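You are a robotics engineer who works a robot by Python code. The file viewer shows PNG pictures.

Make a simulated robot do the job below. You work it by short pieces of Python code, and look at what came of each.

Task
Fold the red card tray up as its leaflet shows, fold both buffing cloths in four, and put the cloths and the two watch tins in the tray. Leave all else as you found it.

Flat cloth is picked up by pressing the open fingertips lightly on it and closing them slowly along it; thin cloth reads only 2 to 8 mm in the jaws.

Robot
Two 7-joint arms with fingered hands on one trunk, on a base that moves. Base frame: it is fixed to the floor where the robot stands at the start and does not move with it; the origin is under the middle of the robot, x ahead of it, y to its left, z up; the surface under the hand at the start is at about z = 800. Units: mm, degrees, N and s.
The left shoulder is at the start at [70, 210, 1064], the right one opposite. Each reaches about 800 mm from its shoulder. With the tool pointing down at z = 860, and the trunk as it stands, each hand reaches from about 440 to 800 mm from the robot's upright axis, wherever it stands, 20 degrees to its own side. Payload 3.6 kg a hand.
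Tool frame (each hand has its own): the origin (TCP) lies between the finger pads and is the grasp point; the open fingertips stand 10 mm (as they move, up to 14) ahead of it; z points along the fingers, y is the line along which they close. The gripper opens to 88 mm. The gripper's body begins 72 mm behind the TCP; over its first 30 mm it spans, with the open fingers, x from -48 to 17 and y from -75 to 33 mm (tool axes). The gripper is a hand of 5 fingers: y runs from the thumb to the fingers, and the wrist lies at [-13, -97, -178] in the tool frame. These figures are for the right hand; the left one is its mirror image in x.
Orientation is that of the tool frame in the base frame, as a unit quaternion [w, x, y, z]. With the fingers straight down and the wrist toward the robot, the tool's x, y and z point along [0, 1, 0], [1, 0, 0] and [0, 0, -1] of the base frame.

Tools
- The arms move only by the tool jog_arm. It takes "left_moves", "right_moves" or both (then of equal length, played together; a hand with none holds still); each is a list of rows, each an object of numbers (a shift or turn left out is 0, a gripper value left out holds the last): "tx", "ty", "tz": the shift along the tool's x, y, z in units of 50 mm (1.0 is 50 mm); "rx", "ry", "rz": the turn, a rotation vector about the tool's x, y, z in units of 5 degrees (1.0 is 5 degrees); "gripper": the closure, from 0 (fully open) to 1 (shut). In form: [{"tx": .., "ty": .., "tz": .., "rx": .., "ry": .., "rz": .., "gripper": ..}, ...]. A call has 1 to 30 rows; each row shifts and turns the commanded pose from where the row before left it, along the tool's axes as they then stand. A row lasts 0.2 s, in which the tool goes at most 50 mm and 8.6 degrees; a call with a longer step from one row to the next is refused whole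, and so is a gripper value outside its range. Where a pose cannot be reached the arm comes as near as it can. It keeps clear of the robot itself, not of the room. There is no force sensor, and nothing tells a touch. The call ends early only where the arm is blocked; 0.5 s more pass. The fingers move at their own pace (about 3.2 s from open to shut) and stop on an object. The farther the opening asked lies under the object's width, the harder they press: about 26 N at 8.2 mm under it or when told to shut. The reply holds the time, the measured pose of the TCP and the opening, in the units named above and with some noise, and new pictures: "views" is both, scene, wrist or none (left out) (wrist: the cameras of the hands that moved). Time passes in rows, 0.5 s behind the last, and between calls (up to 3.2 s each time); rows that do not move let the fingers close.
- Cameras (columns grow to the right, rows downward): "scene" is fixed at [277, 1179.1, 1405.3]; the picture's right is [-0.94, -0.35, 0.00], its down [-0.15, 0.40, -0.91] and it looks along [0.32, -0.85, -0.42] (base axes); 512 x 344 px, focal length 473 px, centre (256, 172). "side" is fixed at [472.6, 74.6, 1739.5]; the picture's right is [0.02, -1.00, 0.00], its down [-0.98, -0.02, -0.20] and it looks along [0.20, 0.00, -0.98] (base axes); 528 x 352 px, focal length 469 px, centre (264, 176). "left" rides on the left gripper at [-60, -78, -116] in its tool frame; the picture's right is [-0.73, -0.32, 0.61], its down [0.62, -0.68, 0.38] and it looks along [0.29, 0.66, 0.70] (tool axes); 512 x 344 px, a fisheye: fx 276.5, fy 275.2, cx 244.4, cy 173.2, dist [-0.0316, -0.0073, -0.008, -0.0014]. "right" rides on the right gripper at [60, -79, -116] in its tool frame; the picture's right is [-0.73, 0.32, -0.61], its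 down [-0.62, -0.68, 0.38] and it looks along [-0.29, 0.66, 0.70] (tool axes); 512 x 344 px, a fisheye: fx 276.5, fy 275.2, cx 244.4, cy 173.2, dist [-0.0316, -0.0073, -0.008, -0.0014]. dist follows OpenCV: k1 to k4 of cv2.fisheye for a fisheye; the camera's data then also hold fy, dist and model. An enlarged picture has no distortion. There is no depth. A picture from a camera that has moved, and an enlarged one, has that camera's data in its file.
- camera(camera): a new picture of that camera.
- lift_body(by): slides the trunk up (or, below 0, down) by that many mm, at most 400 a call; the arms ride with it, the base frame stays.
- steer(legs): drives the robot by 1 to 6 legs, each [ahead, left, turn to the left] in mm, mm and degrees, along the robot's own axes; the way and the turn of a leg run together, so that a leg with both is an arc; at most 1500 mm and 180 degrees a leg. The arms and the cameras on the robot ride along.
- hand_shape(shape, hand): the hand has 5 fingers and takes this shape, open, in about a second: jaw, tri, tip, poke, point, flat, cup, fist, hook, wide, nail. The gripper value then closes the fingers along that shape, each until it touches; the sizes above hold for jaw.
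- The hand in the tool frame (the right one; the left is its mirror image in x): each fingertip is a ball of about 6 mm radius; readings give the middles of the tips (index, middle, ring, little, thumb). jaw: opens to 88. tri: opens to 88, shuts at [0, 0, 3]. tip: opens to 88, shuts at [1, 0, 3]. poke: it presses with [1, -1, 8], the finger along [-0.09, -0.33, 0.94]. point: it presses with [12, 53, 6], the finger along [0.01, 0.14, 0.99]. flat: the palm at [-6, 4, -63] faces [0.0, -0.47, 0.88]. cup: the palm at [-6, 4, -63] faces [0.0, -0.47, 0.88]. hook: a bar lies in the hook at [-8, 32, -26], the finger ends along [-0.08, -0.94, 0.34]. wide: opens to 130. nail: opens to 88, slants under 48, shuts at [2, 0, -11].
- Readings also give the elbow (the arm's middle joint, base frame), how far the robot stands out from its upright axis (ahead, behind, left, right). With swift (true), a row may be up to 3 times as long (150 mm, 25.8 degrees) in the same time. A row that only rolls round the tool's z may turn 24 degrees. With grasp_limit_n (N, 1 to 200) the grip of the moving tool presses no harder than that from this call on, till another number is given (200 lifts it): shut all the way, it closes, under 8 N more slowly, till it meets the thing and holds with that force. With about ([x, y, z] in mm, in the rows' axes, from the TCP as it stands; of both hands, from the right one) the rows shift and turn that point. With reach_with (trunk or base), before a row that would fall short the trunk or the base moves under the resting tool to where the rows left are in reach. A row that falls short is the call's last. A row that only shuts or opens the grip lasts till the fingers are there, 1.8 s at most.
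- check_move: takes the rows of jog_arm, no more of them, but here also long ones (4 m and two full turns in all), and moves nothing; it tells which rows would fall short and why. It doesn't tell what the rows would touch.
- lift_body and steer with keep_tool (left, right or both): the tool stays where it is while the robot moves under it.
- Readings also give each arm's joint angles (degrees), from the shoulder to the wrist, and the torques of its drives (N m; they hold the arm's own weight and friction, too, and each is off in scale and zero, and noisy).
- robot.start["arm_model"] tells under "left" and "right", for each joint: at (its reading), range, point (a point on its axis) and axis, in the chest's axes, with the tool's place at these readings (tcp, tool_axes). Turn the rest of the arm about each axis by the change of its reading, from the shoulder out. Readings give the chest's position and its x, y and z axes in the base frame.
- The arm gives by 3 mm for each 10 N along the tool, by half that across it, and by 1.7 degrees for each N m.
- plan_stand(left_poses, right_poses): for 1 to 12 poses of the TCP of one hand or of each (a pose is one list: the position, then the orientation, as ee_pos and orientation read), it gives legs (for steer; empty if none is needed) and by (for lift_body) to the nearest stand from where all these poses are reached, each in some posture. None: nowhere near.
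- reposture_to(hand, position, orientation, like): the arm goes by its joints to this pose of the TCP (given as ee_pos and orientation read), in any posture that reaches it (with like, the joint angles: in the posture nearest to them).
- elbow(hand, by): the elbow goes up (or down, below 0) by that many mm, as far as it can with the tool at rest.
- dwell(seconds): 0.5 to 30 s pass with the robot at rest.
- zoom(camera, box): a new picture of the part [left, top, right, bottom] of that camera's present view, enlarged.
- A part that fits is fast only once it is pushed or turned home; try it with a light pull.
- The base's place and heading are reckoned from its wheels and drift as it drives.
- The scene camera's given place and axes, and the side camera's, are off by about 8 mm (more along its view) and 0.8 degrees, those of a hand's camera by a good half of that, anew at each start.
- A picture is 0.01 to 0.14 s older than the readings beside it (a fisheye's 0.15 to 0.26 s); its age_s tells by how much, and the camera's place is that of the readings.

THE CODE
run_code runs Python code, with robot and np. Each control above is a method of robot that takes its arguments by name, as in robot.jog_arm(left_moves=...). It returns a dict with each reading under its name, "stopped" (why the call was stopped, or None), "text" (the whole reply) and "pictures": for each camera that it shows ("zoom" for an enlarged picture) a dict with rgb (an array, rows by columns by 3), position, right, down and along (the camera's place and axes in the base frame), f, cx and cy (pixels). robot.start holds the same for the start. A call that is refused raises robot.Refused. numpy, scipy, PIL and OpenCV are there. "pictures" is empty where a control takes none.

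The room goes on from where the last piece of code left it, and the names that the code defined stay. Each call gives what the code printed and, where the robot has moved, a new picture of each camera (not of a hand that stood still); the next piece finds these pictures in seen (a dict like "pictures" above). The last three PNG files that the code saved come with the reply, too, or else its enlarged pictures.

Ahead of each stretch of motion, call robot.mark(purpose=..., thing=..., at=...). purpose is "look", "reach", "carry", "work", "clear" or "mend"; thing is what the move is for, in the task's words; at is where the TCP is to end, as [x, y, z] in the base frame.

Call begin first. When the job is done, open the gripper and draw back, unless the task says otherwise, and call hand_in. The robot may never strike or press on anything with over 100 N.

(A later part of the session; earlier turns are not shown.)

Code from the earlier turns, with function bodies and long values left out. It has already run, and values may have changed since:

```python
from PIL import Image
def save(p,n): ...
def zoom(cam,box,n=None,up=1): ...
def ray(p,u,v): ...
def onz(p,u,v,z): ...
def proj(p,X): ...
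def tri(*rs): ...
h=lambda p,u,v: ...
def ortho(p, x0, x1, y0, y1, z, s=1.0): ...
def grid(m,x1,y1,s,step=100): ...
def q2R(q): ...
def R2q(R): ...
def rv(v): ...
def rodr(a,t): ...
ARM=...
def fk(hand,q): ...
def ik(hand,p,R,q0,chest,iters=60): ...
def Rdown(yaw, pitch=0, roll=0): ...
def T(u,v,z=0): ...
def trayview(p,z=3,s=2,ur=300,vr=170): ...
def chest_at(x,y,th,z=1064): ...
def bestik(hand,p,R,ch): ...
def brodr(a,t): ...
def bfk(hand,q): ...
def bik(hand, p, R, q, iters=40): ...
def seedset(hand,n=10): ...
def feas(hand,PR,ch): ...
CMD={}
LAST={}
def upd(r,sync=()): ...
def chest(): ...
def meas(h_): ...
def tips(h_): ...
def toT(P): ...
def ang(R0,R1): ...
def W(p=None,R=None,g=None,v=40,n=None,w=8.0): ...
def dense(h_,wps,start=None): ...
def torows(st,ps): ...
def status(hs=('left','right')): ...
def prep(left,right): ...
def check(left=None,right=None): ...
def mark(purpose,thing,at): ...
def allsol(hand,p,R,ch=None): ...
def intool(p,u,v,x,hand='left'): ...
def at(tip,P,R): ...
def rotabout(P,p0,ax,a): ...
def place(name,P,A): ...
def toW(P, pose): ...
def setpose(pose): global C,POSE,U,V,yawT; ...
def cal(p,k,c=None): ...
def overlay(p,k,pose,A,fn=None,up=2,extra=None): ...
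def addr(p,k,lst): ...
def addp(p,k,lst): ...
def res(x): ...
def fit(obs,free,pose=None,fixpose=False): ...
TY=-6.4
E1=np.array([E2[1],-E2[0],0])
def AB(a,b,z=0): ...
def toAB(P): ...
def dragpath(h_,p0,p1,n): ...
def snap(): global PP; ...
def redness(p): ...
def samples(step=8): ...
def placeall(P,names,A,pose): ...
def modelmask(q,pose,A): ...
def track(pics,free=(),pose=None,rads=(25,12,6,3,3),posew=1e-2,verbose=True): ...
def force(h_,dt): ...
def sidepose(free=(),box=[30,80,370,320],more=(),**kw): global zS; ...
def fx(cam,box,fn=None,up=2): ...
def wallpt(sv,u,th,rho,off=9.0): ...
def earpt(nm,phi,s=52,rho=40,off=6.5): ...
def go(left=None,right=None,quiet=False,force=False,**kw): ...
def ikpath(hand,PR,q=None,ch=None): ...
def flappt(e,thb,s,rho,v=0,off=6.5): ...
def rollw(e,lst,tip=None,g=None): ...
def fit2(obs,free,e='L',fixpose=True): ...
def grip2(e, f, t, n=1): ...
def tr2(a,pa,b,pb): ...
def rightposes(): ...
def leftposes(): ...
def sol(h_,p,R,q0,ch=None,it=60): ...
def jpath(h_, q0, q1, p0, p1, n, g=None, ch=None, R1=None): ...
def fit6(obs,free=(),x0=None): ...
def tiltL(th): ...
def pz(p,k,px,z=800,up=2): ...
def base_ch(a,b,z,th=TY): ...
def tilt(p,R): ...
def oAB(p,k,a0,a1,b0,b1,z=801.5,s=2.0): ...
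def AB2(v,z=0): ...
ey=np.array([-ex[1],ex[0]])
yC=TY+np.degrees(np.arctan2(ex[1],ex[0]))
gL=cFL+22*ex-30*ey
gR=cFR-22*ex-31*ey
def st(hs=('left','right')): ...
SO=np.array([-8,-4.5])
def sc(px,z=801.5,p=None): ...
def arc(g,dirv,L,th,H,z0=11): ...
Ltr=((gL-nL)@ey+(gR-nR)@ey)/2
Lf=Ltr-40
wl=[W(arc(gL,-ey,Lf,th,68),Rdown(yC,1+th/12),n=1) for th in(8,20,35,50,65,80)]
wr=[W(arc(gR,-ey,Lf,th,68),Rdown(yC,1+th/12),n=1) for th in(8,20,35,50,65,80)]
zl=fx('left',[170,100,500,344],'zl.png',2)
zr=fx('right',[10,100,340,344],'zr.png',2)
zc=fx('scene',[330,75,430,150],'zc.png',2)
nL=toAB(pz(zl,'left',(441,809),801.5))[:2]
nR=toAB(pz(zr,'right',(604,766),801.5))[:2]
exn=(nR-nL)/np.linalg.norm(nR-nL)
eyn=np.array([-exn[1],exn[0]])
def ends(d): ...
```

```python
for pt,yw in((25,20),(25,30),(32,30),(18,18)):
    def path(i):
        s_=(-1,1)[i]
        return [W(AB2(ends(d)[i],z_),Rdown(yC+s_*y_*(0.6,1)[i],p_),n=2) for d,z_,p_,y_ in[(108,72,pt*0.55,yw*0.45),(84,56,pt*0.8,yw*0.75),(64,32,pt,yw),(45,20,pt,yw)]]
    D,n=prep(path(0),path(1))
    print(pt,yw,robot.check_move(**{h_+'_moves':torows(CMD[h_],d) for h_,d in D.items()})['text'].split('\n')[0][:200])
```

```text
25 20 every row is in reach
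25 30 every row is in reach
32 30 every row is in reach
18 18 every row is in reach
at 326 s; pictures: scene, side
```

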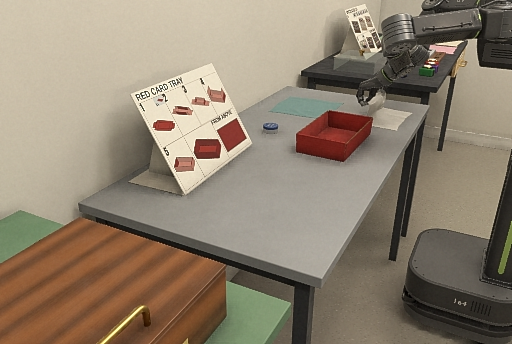

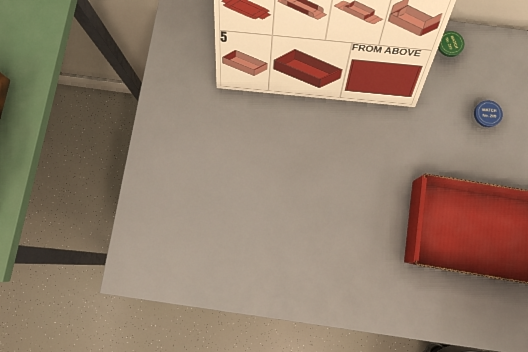

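```python
pt,yw=28,22
def path(i,lst):
    s_=(-1,1)[i]
    return [W(AB2(ends(d)[i],z_),Rdown(yC+s_*y_*(0.6,1)[i],p_),n=2) for d,z_,p_,y_ in lst]
lst=[(108,74,pt*0.55,yw*0.45),(84,60,pt*0.8,yw*0.75),(62,36,pt,yw)]
mark('work','cream buffing cloth',AB2(ends(50)[1],22))
go(left=path(0,lst),right=path(1,lst),quiet=True); st()
snap()
zc=fx('scene',[340,85,430,145],'zc.png',2)
L_,R_=(PP['left'],'left'),(PP['right'],'right')
Image.fromarray(np.hstack([oAB(*L_,920,1240,0,260,z=806,s=1.8),oAB(*R_,920,1240,0,260,z=806,s=1.8)])).save('o.png')
Image.fromarray(np.vstack([PP['left']['rgb'],PP['right']['rgb']])).resize((768,1032),Image.BICUBIC).save('lr.png')
```

```text
left AB [982.1 114.8  36.7] dev [-0.3 -0.8  0.7] w 0.9 tips [[989.1, 122.5, 36.6], [976.4, 122.6, 37.0], [959.4, 121.3, 36.2], [983.0, 114.1, 36.6]]
right AB [1184.8  104.2   36. ] dev [-0.5 -1.3  0. ] w 3.7 tips [[1176.1, 111.4, 37.3], [1190.2, 115.3, 36.5], [1205.9, 113.6, 37.3], [1184.6, 105.7, 36.9]]
at 329 s; pictures: scene, right, left, side, zc.png, o.png, lr.png
```

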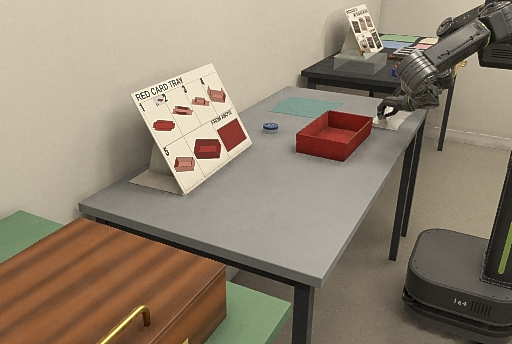

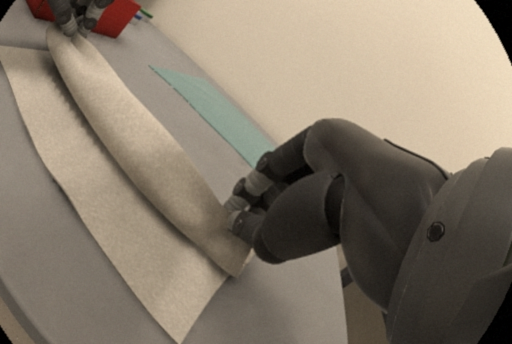

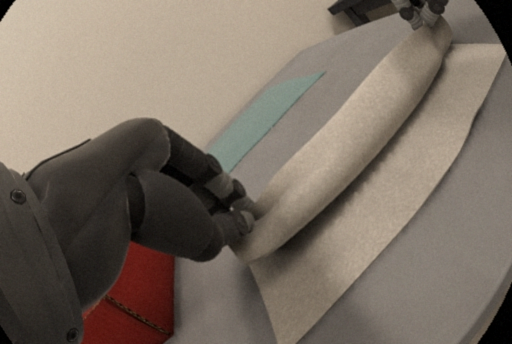

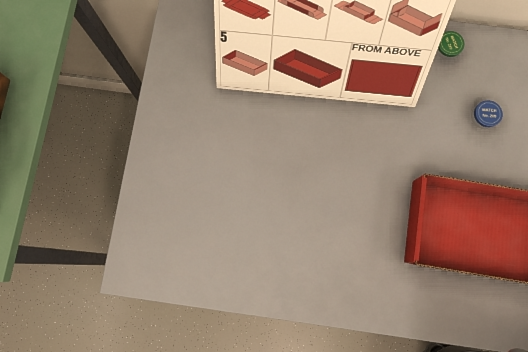

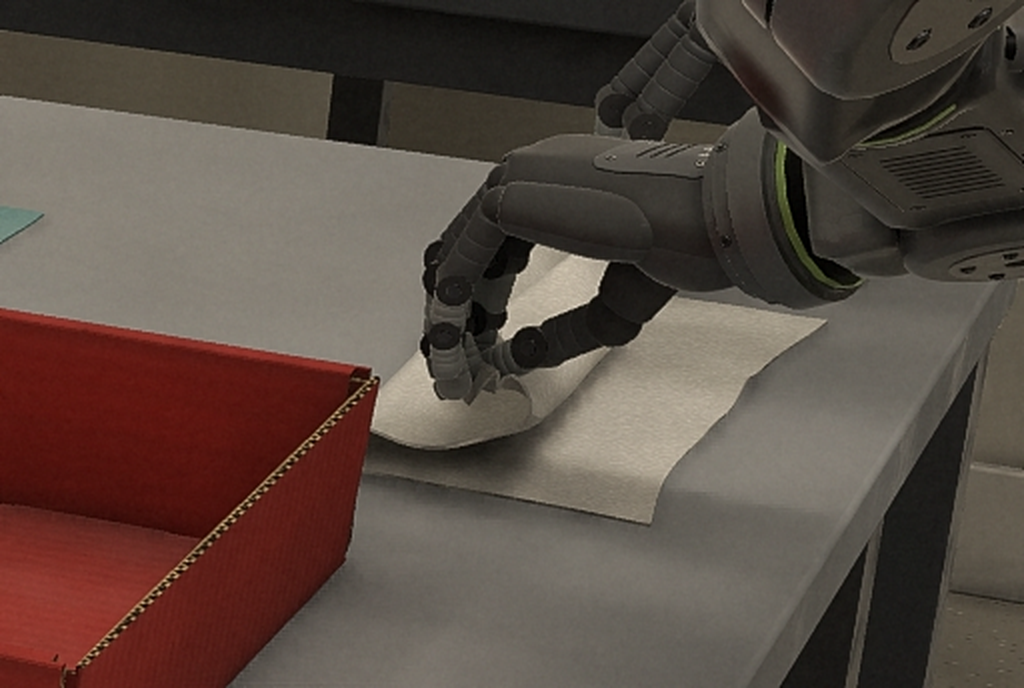

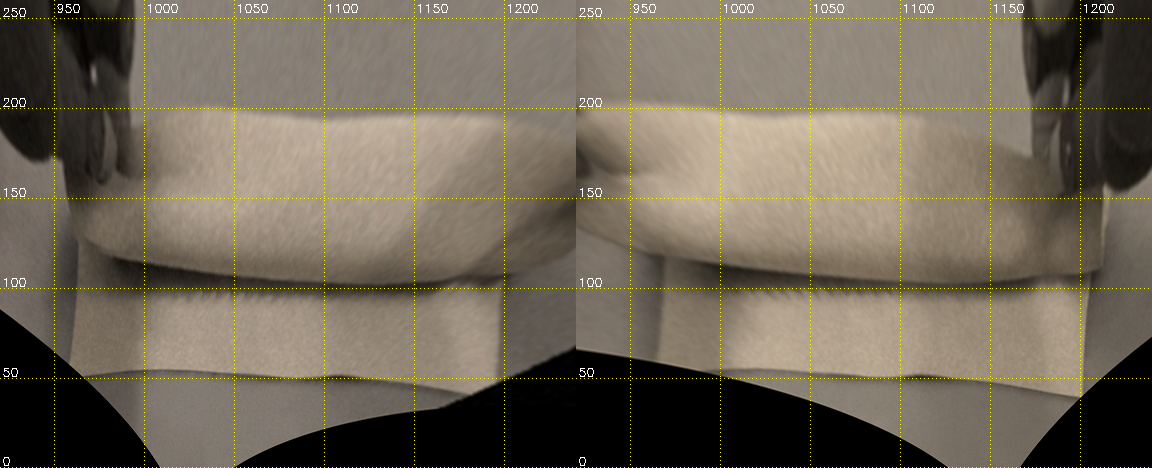

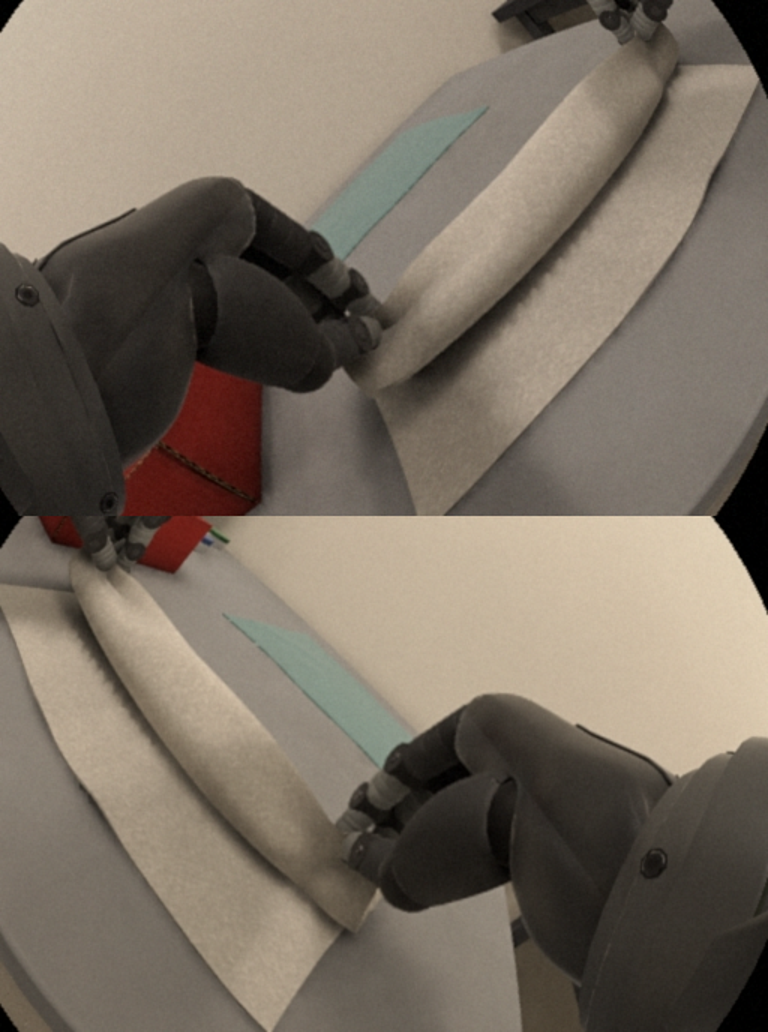

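```python
o,d=ray(cal(zc,'scene'),372/2,447/2); t=(AB(965+8,0)-o)@E1/(d@E1); print('fold apex',toAB(o+d*t)+np.r_[SO,0])
def pw(i,lst):
    s_=(-1,1)[i]
    return [W(AB2(ends(d)[i],z_),Rdown(yC+s_*y_*(0.6,1)[i],p_),n=n_,g=g_) for d,z_,p_,y_,g_,n_ in lst]
lst=[(60,42,39,26,1.0,2),(58,46,39,26,0.62,6),(38,60,36,32,0.55,2),(30,90,24,32,0.5,2),(45,125,10,26,0.5,2)]
D,n=prep(pw(0,lst),pw(1,lst)); print(robot.check_move(**{h_+'_moves':torows(CMD[h_],d) for h_,d in D.items()})['text'].split('\n')[0][:300])
```

```text
fold apex [965.  148.9   6.2]
every row is in reach
at 332 s; pictures: scene, side
```

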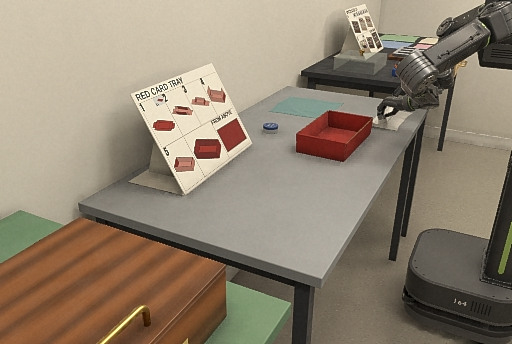

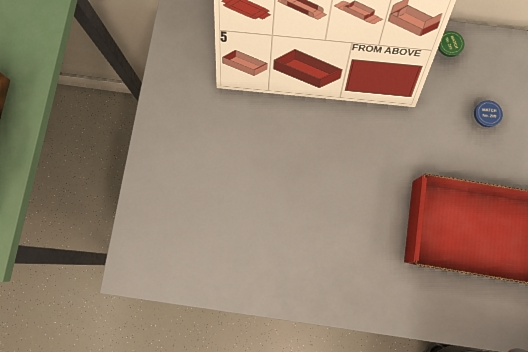

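```python
zc=fx('scene',[365,105,400,130],'zc.png',2)
SO=np.array([-1.5,-1.5])+SO*0+ (np.array([955.1,54.2])+np.array([1203.2,41.5])-np.array([946.7,51.6])-np.array([1196.7,41.9]))/2+np.array([-8,-4.5])+1.5; print(SO)
```

```text
[-0.5 -3.4]
at 335 s; pictures: zc.png
```

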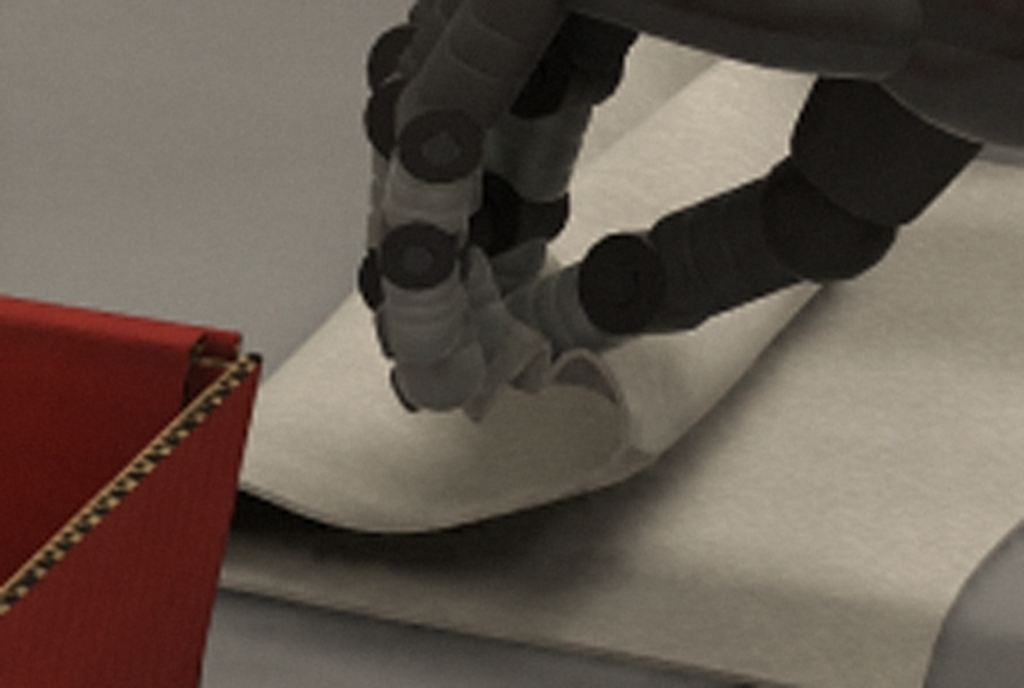

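```python
def onA(p,px,a):
    o,d=ray(cal(p,'scene'),px[0]/2,px[1]/2); t=(AB(a-SO[0],0)-o)@E1/(d@E1); return (toAB(o+d*t)+np.r_[SO,0]).round(1)
for px in[(258,378),(350,292)]: print([np.r_[sc(px,z_),z_-800].round(1).tolist() for z_ in(808,814,820,826)])
for px in[(222,585),(242,487),(400,532),(520,508),(630,470),(622,385),(575,352),(545,385),(540,345),(475,418)]: print(px,onA(zc,px,962))
```

```text
[[1031.2, 163.4, 8.0], [1013.1, 159.3, 14.0], [995.0, 155.2, 20.0], [976.8, 151.2, 26.0]]
[[1076.7, 161.7, 8.0], [1058.1, 157.7, 14.0], [1039.5, 153.6, 20.0], [1020.9, 149.6, 26.0]]
(222, 585) [962.  149.4   0.6]
(242, 487) [962.  148.3  15.1]
(400, 532) [962.  126.   12.2]
(520, 508) [962.  110.3  18.3]
(630, 470) [962.   96.2  26.1]
(622, 385) [962.   98.8  37.8]
(575, 352) [962.  105.6  41.4]
(545, 385) [962.  109.   36.1]
(540, 345) [962.  110.4  41.6]
(475, 418) [962.  117.8  30. ]
at 335 s; pictures: none, as the robot has not moved
```

```python
lst=[(76,42,39,26,1.0,3),(75,46,39,26,0.62,6),(54,60,36,30,0.55,2),(42,90,24,30,0.5,2),(48,120,10,26,0.5,2)]
mark('work','cream buffing cloth',AB2(ends(76)[1],42))
go(left=pw(0,lst[:2]),right=pw(1,lst[:2]),quiet=True); st()
zc=fx('scene',[355,95,415,135],'zc.png',2)
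snap(); Image.fromarray(np.vstack([PP['left']['rgb'],PP['right']['rgb']])).resize((768,1032),Image.BICUBIC).save('lr.png')
```

```text
left AB [983.3 127.8  46.5] dev [-0.3 -1.3  0.5] w 31.9 tips [[995.3, 145.7, 58.6], [980.4, 149.1, 58.6], [968.0, 152.1, 61.6], [977.5, 113.2, 30.1]]
right AB [1185.5  117.1   46.5] dev [-0.6 -1.4  0.5] w 32.5 tips [[1173.2, 133.1, 59.3], [1186.3, 139.0, 58.1], [1200.7, 142.3, 59.5], [1191.6, 101.4, 30.2]]
at 339 s; pictures: scene, right, left, side, zc.png, lr.png
```

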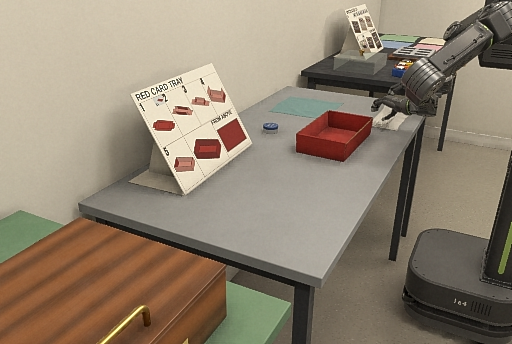

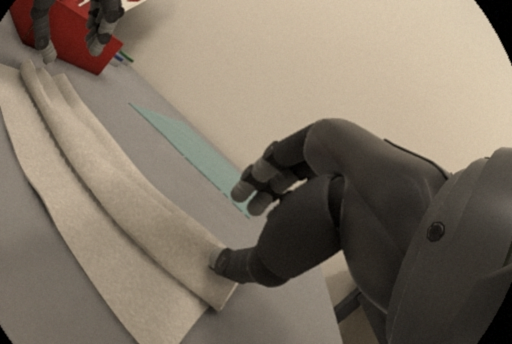

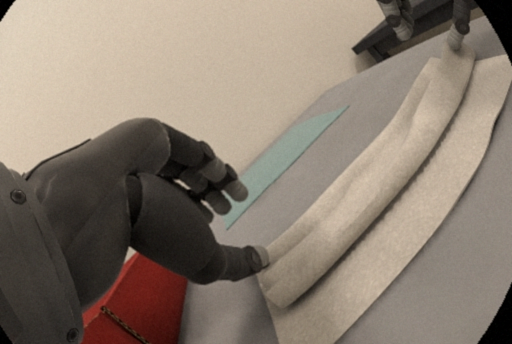

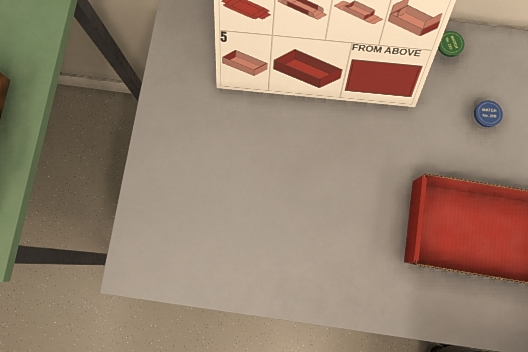

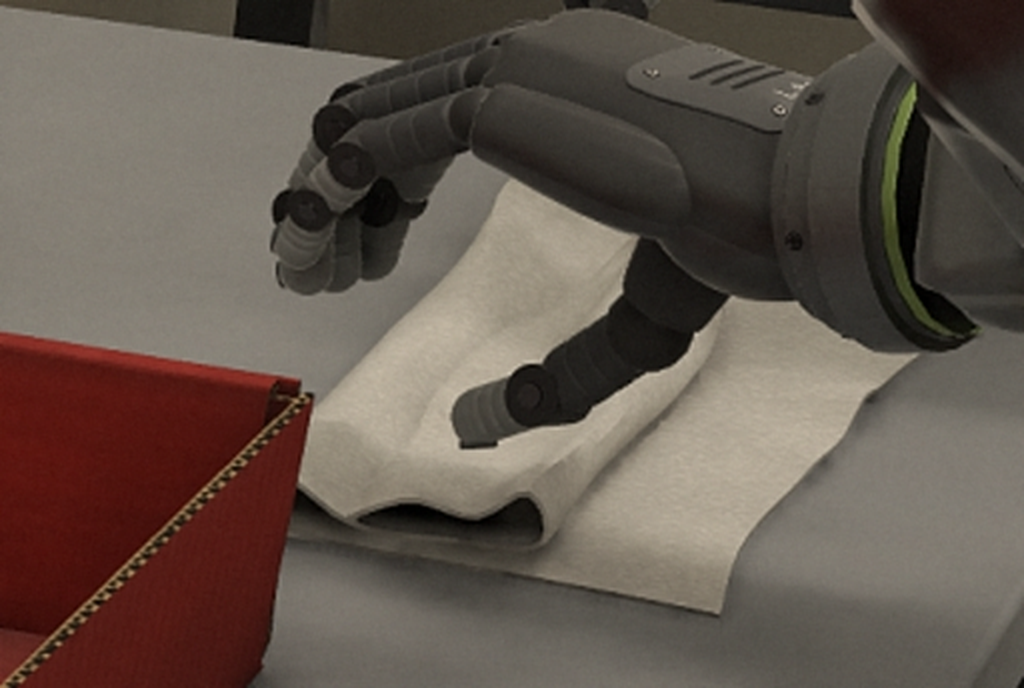

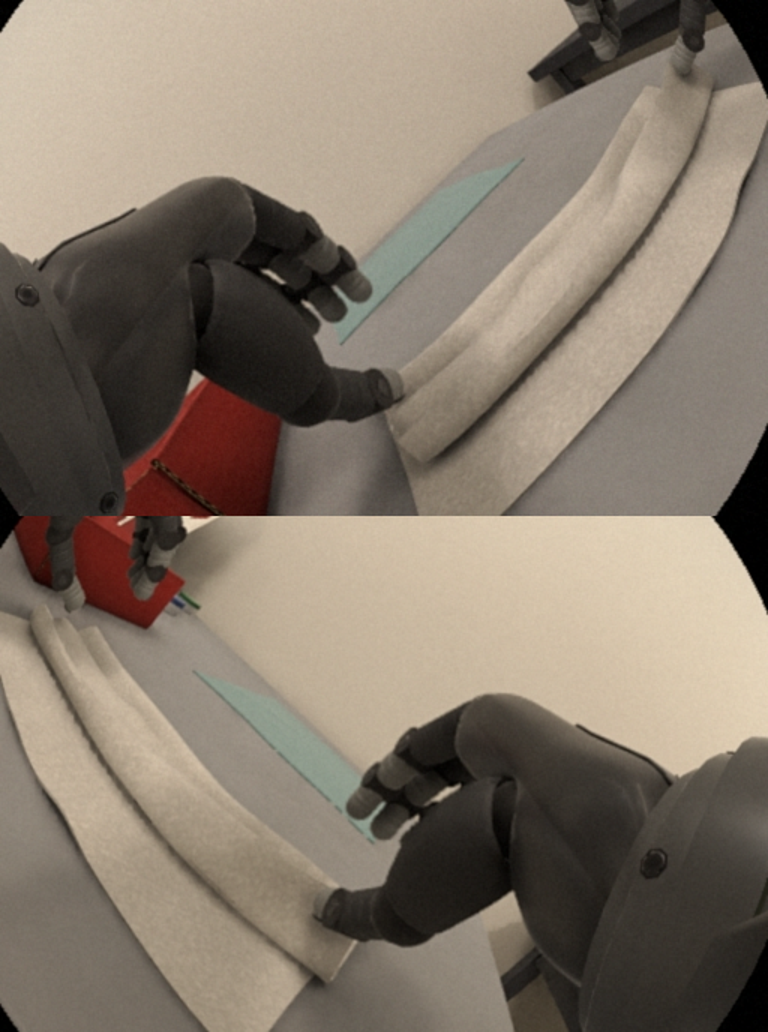

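```python
zl=fx('left',[220,180,400,344],'zl.png',2); zr=fx('right',[90,180,270,344],'zr.png',2)
Image.fromarray(np.hstack([oAB(zl,'left',930,1090,10,170,z=802,s=3),oAB(zr,'right',1080,1240,10,170,z=802,s=3)])).save('o.png')
```

```text
at 339 s; pictures: zl.png, zr.png, o.png
```

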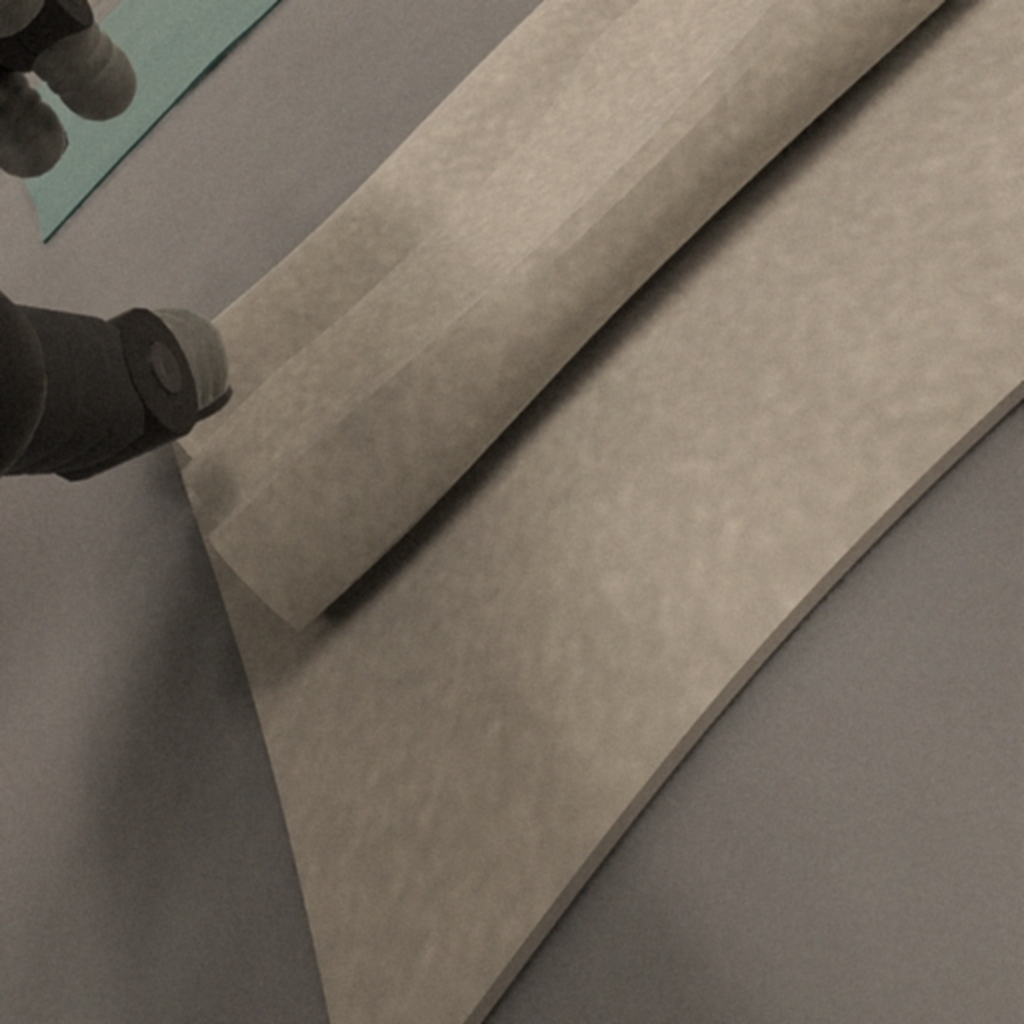

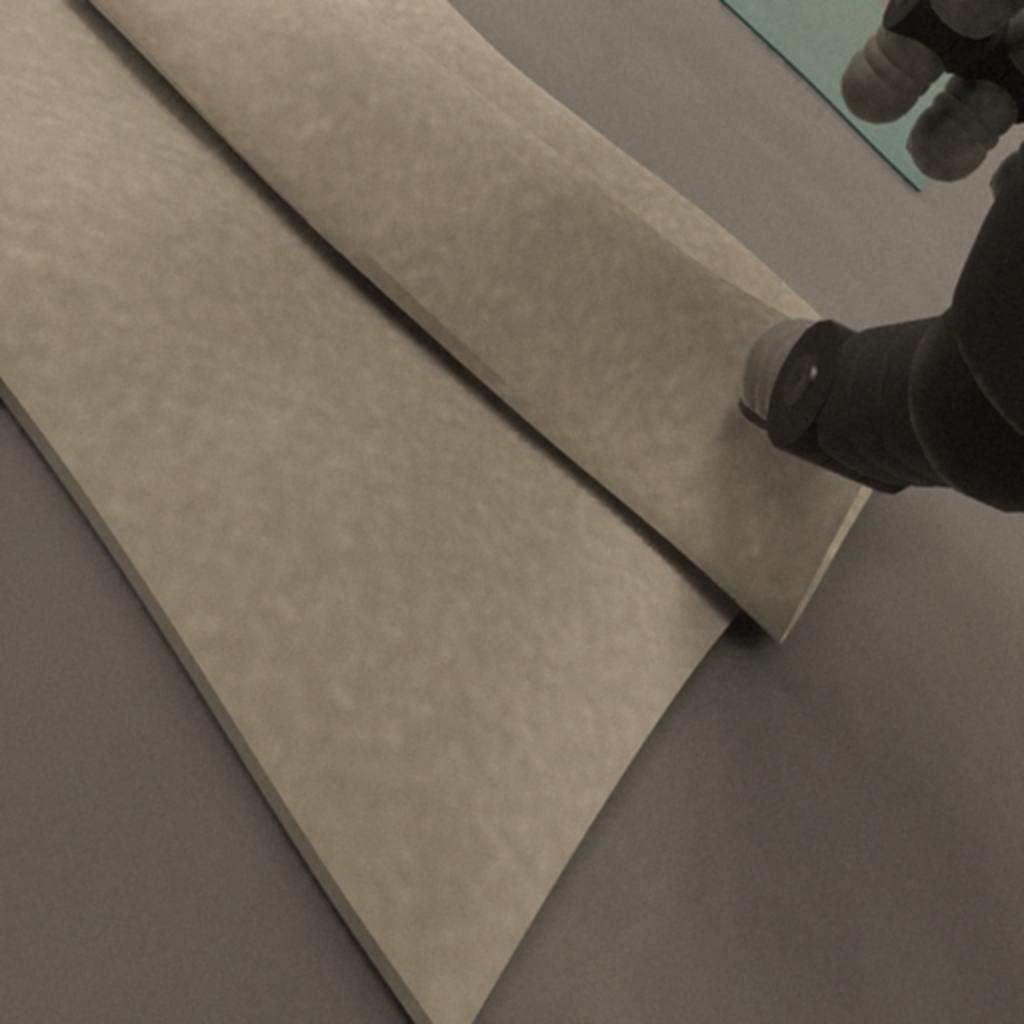

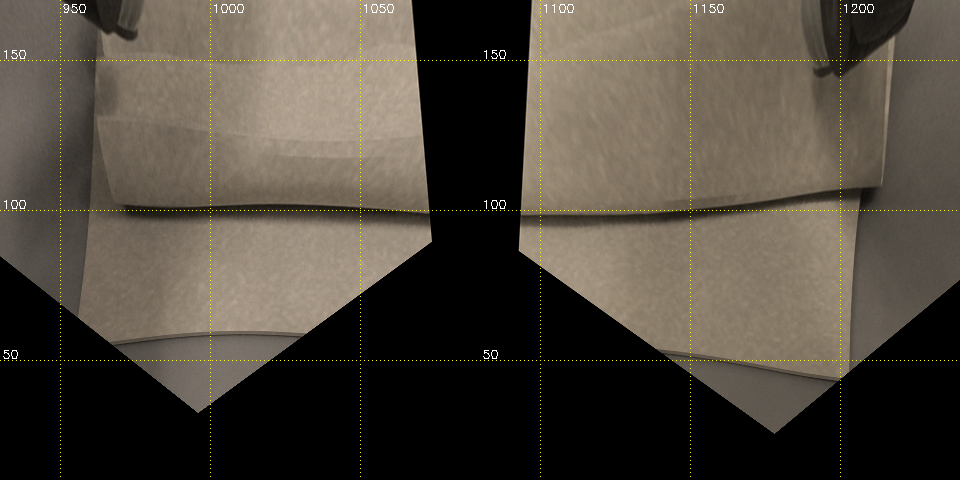

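```python
gL=np.array([979.,68.5]); gR=np.array([1180.,59.])
for yl,yr in((-6,6),(-14,14),(-22,22)):
    RLc,RRc=Rdown(TY+yl,1.0),Rdown(TY+yr,1.0)
    wl=[W(AB2(gL+[3,40],66),Rdown(TY-15,26),g=0.66,n=2),W(AB2(gL,45),RLc,n=4),W(AB2(gL,15),n=2),W(AB2(gL,7.5),n=2)]
    wr=[W(AB2(gR+[3,40],66),Rdown(TY+20,26),g=0.66,n=2),W(AB2(gR,45),RRc,n=4),W(AB2(gR,15),n=2),W(AB2(gR,7.5),n=2)]
    D,n=prep(wl,wr); t=robot.check_move(**{h_+'_moves':torows(CMD[h_],d) for h_,d in D.items()})['text'].split('\n')[0]; print(yl,t[:200])
    if 'every row' in t: break
mark('mend','cream buffing cloth',AB2(gR,9))
go(left=wl,right=wr); st()
zl=fx('left',[170,130,330,290],'zl.png',2); zr=fx('right',[170,130,330,290],'zr.png',2)
```

```text
-6 every row is in reach
left p [ 380.  -586.3  810.7] T [-737.3 -164.    10.7] dev [ 0.1 -0.8  3.2] dang 0.3 w 30.1 q [-17.  12. -26. 130. -11. -74.  23.] el [53.0, -386.0, 920.0]
right p [ 347.3 -785.   810.4] T [-938.1 -180.1   10.4] dev [-0.8 -0.8  2.9] dang 0.3 w 31.3 q [  75.   35. -131.  130.    7.  -78.  117.] el [289.0, -1049.0, 1130.0]
left AB [979.8  68.6  10.7] dev [ 0.1 -0.8  3.2] w 30.1 tips [[987.0, 89.0, 8.2], [972.5, 90.2, 8.1], [958.7, 92.2, 11.5], [976.6, 46.8, 7.4]]
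right AB [1180.9   58.3   10.4] dev [-0.8 -0.8  2.9] w 31.3 tips [[1174.1, 78.7, 7.0], [1187.5, 79.9, 7.1], [1202.0, 80.9, 11.0], [1183.5, 36.1, 8.3]]
at 343 s; pictures: scene, right, left, side, zl.png, zr.png
```

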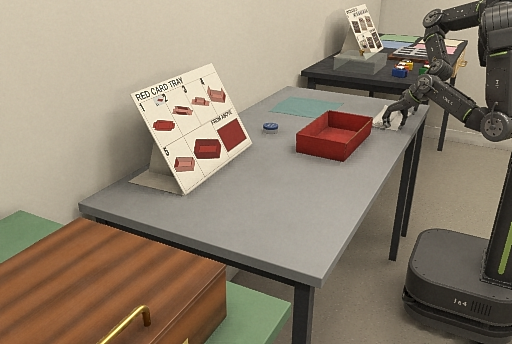

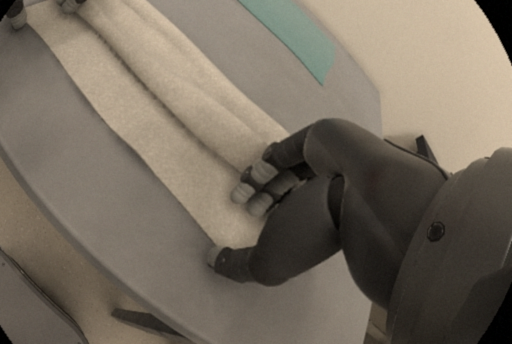

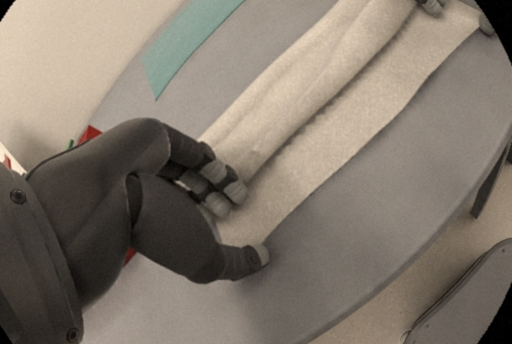

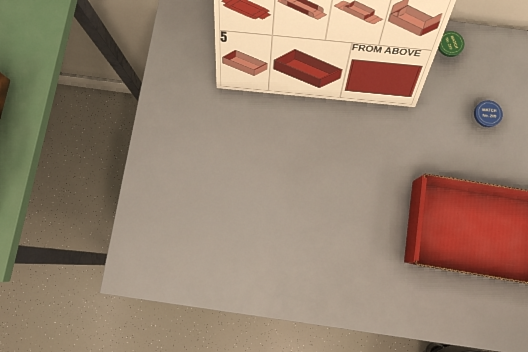

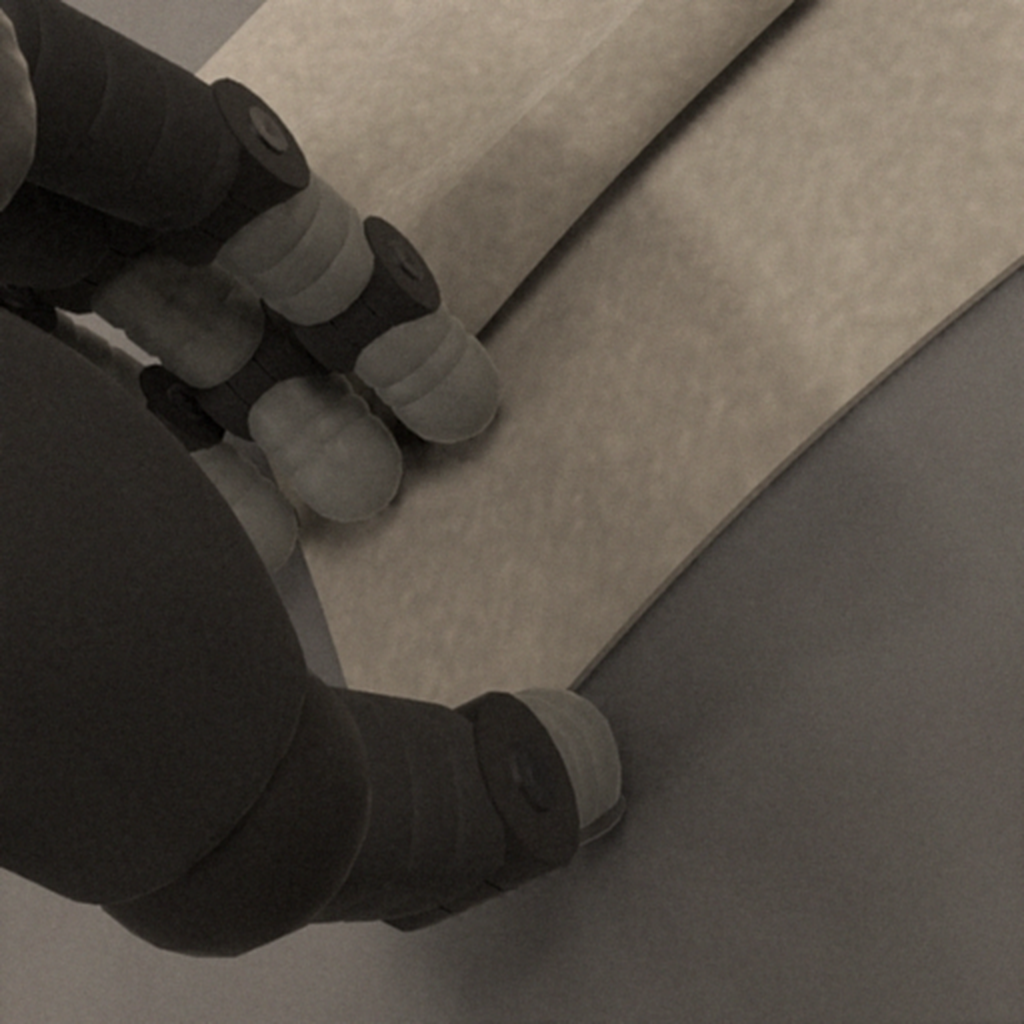

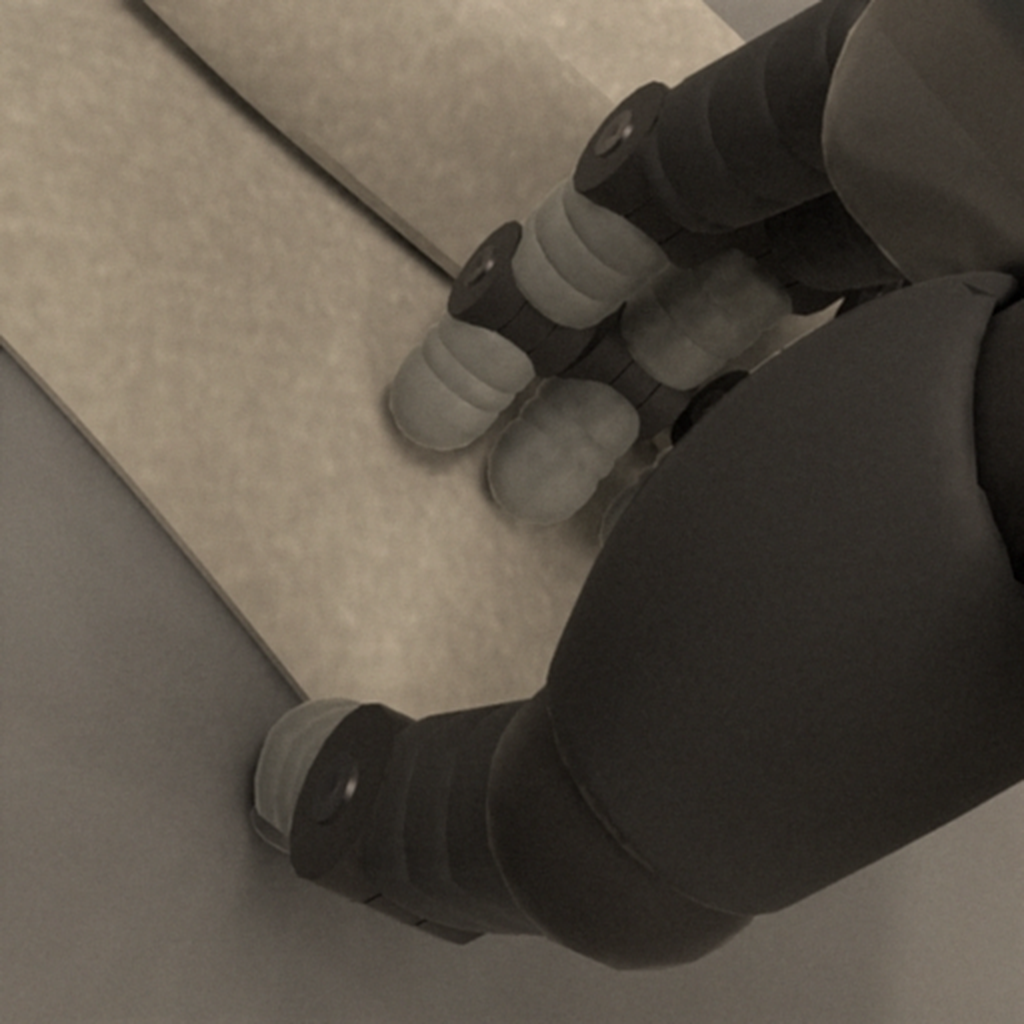

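```python
RLc,RRc=Rdown(TY-6,4.0),Rdown(TY+6,4.0)
go(left=[W(AB2(gL,7.5),RLc,n=1),W(AB2(gL,8),g=1.0,n=8),W(n=2)],right=[W(AB2(gR,7.5),RRc,n=1),W(AB2(gR,8),g=1.0,n=8),W(n=2)],quiet=True); st()
zl=fx('left',[170,130,330,290],'zl.png',2); zr=fx('right',[170,130,330,290],'zr.png',2)
zc=fx('scene',[355,95,425,140],'zc.png',2)
```

```text
left AB [979.9  68.5  10.3] dev [-0.1 -0.9  2.3] w 0.0 tips [[985.0, 69.6, 7.0], [971.5, 71.8, 6.9], [956.5, 69.1, 10.6], [979.4, 71.5, 9.4]]
right AB [1181.1   58.3   10.6] dev [-0.8 -1.   2.6] w 0.0 tips [[1175.1, 60.4, 7.6], [1190.1, 59.9, 8.2], [1204.4, 59.4, 10.3], [1182.1, 63.5, 10.2]]
at 350 s; pictures: scene, right, left, side, zl.png, zr.png, zc.png
```

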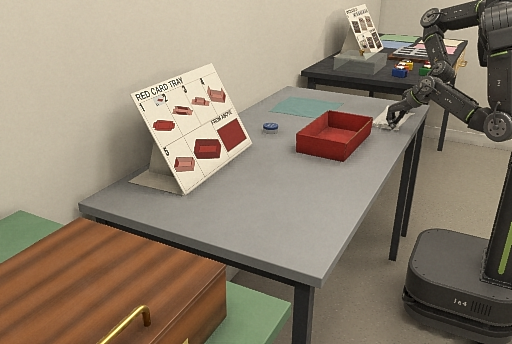

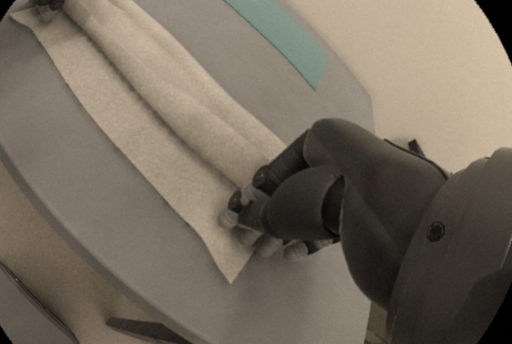

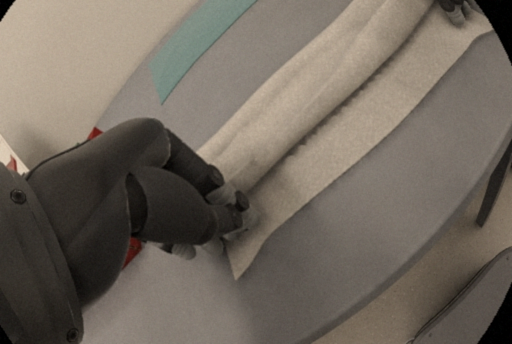

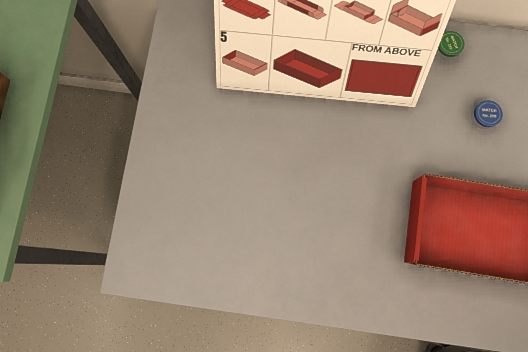

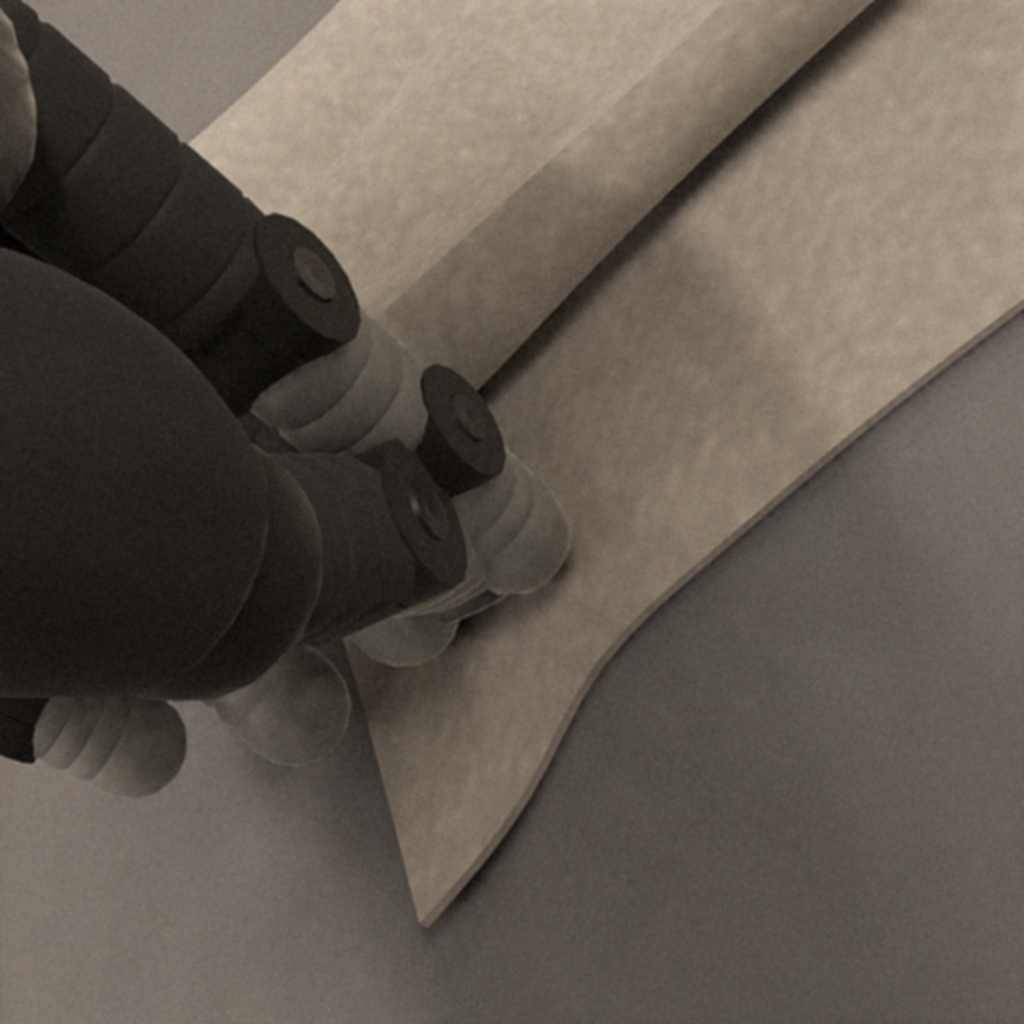

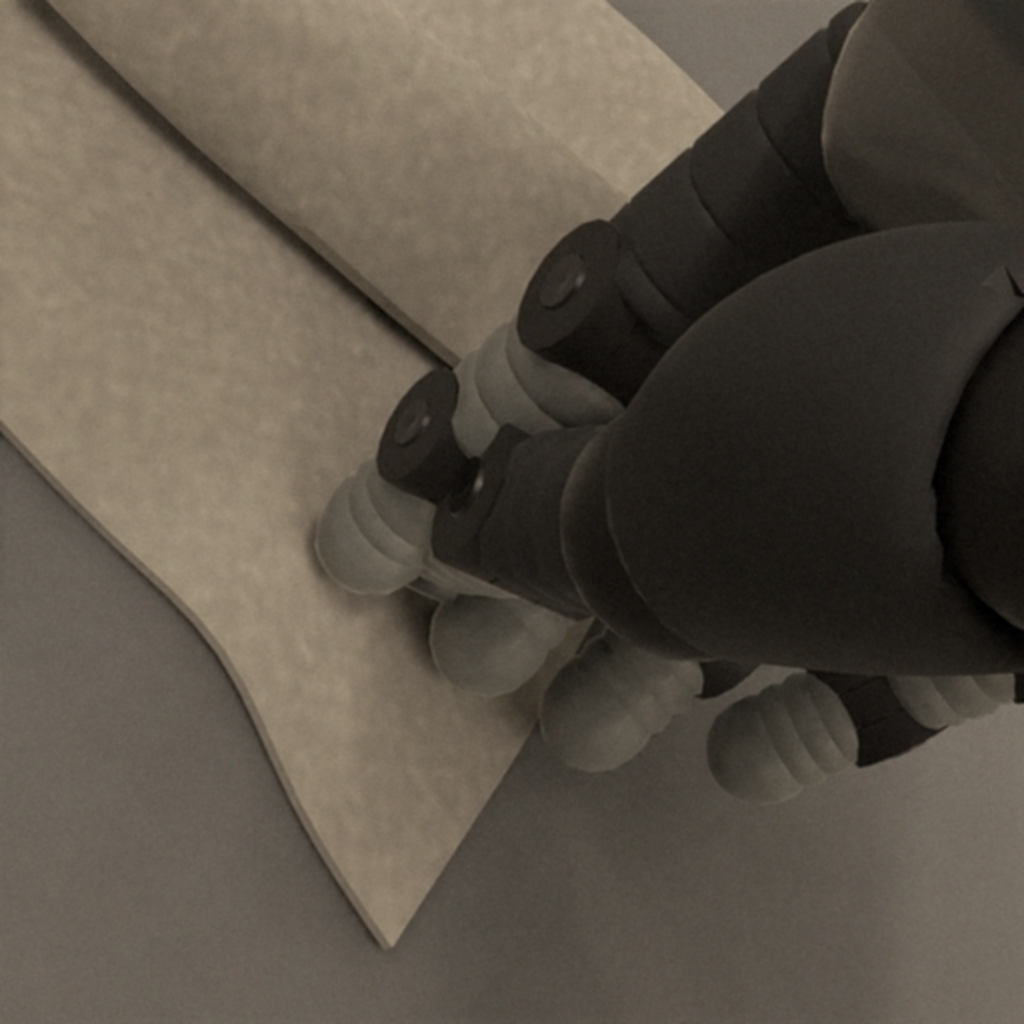

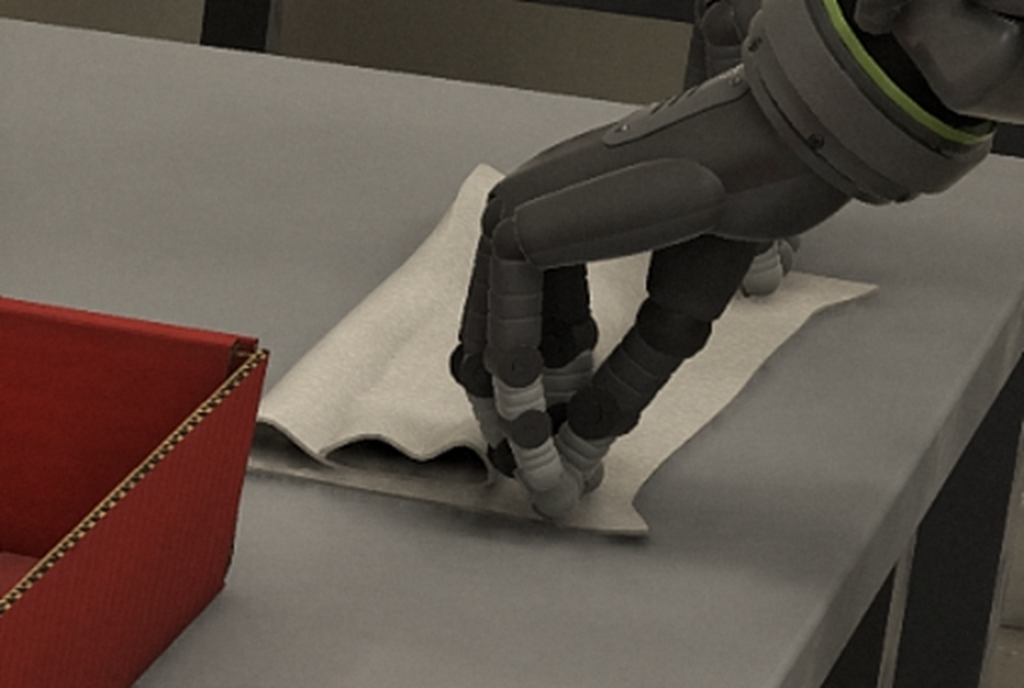

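```python
snap(); L_,R_=(PP['left'],'left'),(PP['right'],'right')
Image.fromarray(np.hstack([oAB(*L_,930,1230,0,190,z=802,s=2),oAB(*R_,930,1230,0,190,z=802,s=2)])).save('o.png')
print(toAB(pz(zl,'left',(424,922),802.2)),toAB(pz(zr,'right',(389,947),802.2)))
print('L');allsol('left',AB(990,55,9),Rdown(TY-80,1)); print('R'); allsol('right',AB(1165,45,9),Rdown(TY+80,1))
print(LAST['left_joint angles'],LAST['right_joint angles'],ARM['left']['rng'])
```

```text
[957.3  47.2   2.2] [1197.4   31.5    2.2]
L
   [ 28.  52. -65. 119.  62. -48. -25.] mg 25 [ 244. -237. 1039.]
   [-65. 146.  16. 128. -56. -10. 132.] mg -73 [ 371. -313. 1302.]
   [169.  19.  54. 143. 163. -68. 171.] mg -688 [ 158. -329. 1497.]
   [ 33.  53. -71. 119.  62. -45. -23.] mg 25 [ 255. -234. 1051.]
   [ 36.  54. -74. 119.  63. -43. -22.] mg 25 [ 260. -234. 1057.]
   [  61.   54. -104.  119.   61.  -30.  -10.] mg 25 [ 308. -239. 1113.]
   [ 29.  52. -66. 119.  62. -47. -25.] mg 25 [ 245. -236. 1041.]
   [  18.   48.  -52.  119. -119.   55.  150.] mg 22 [ 218. -247. 1012.]
   [  21.   49.  -56.  119. -119.   53.  151.] mg 21 [ 226. -243. 1020.]
   [169.  19.  54. 143. 163. -68. 171.] mg -688 [ 158. -329. 1497.]
R
   [  70.   50. -116.  120.   53.  -25.    3.] mg 24 [  230. -1105.  1131.]
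   [-65. 146.  17. 130. 133.  10. -56.] mg -80 [  282. -1058.  1301.]
   [  83.   44. -133.  120. -141.   17. -155.] mg 14 [  265. -1087.  1170.]
   [  17.   46.  -52.  120. -122.   57.  151.] mg 21 [  116. -1077.  1001.]
   [  17.   46.  -52.  120. -122.   57.  151.] mg 21 [  116. -1077.  1001.]
   [ 89. -22. 146. 109. 113.  80.   1.] mg -119 [ 357. -801. 1189.]
   [  17.   46.  -52.  120. -122.   57.  151.] mg 21 [  117. -1077.  1001.]
   [ 29.  50. -67. 120.  59. -49. -23.] mg 24 [  144. -1096.  1033.]
   [ 26.  50. -63. 120.  59. -50. -24.] mg 24 [  138. -1093.  1026.]
   [  83.   44. -133.  120. -141.   17. -155.] mg 14 [  265. -1087.  1170.]
[-18.7, 13.0, -25.7, 129.9, -13.0, -69.9, 24.0] [76.7, 32.2, -134.7, 130.6, 4.0, -80.7, 121.4] [[ -66.  170.]
 [ -23.  147.]
 [-147.  147.]
 [   2.  144.]
 [-164.  164.]
 [ -81.   81.]
 [-172.  172.]]
at 352 s; pictures: o.png
```

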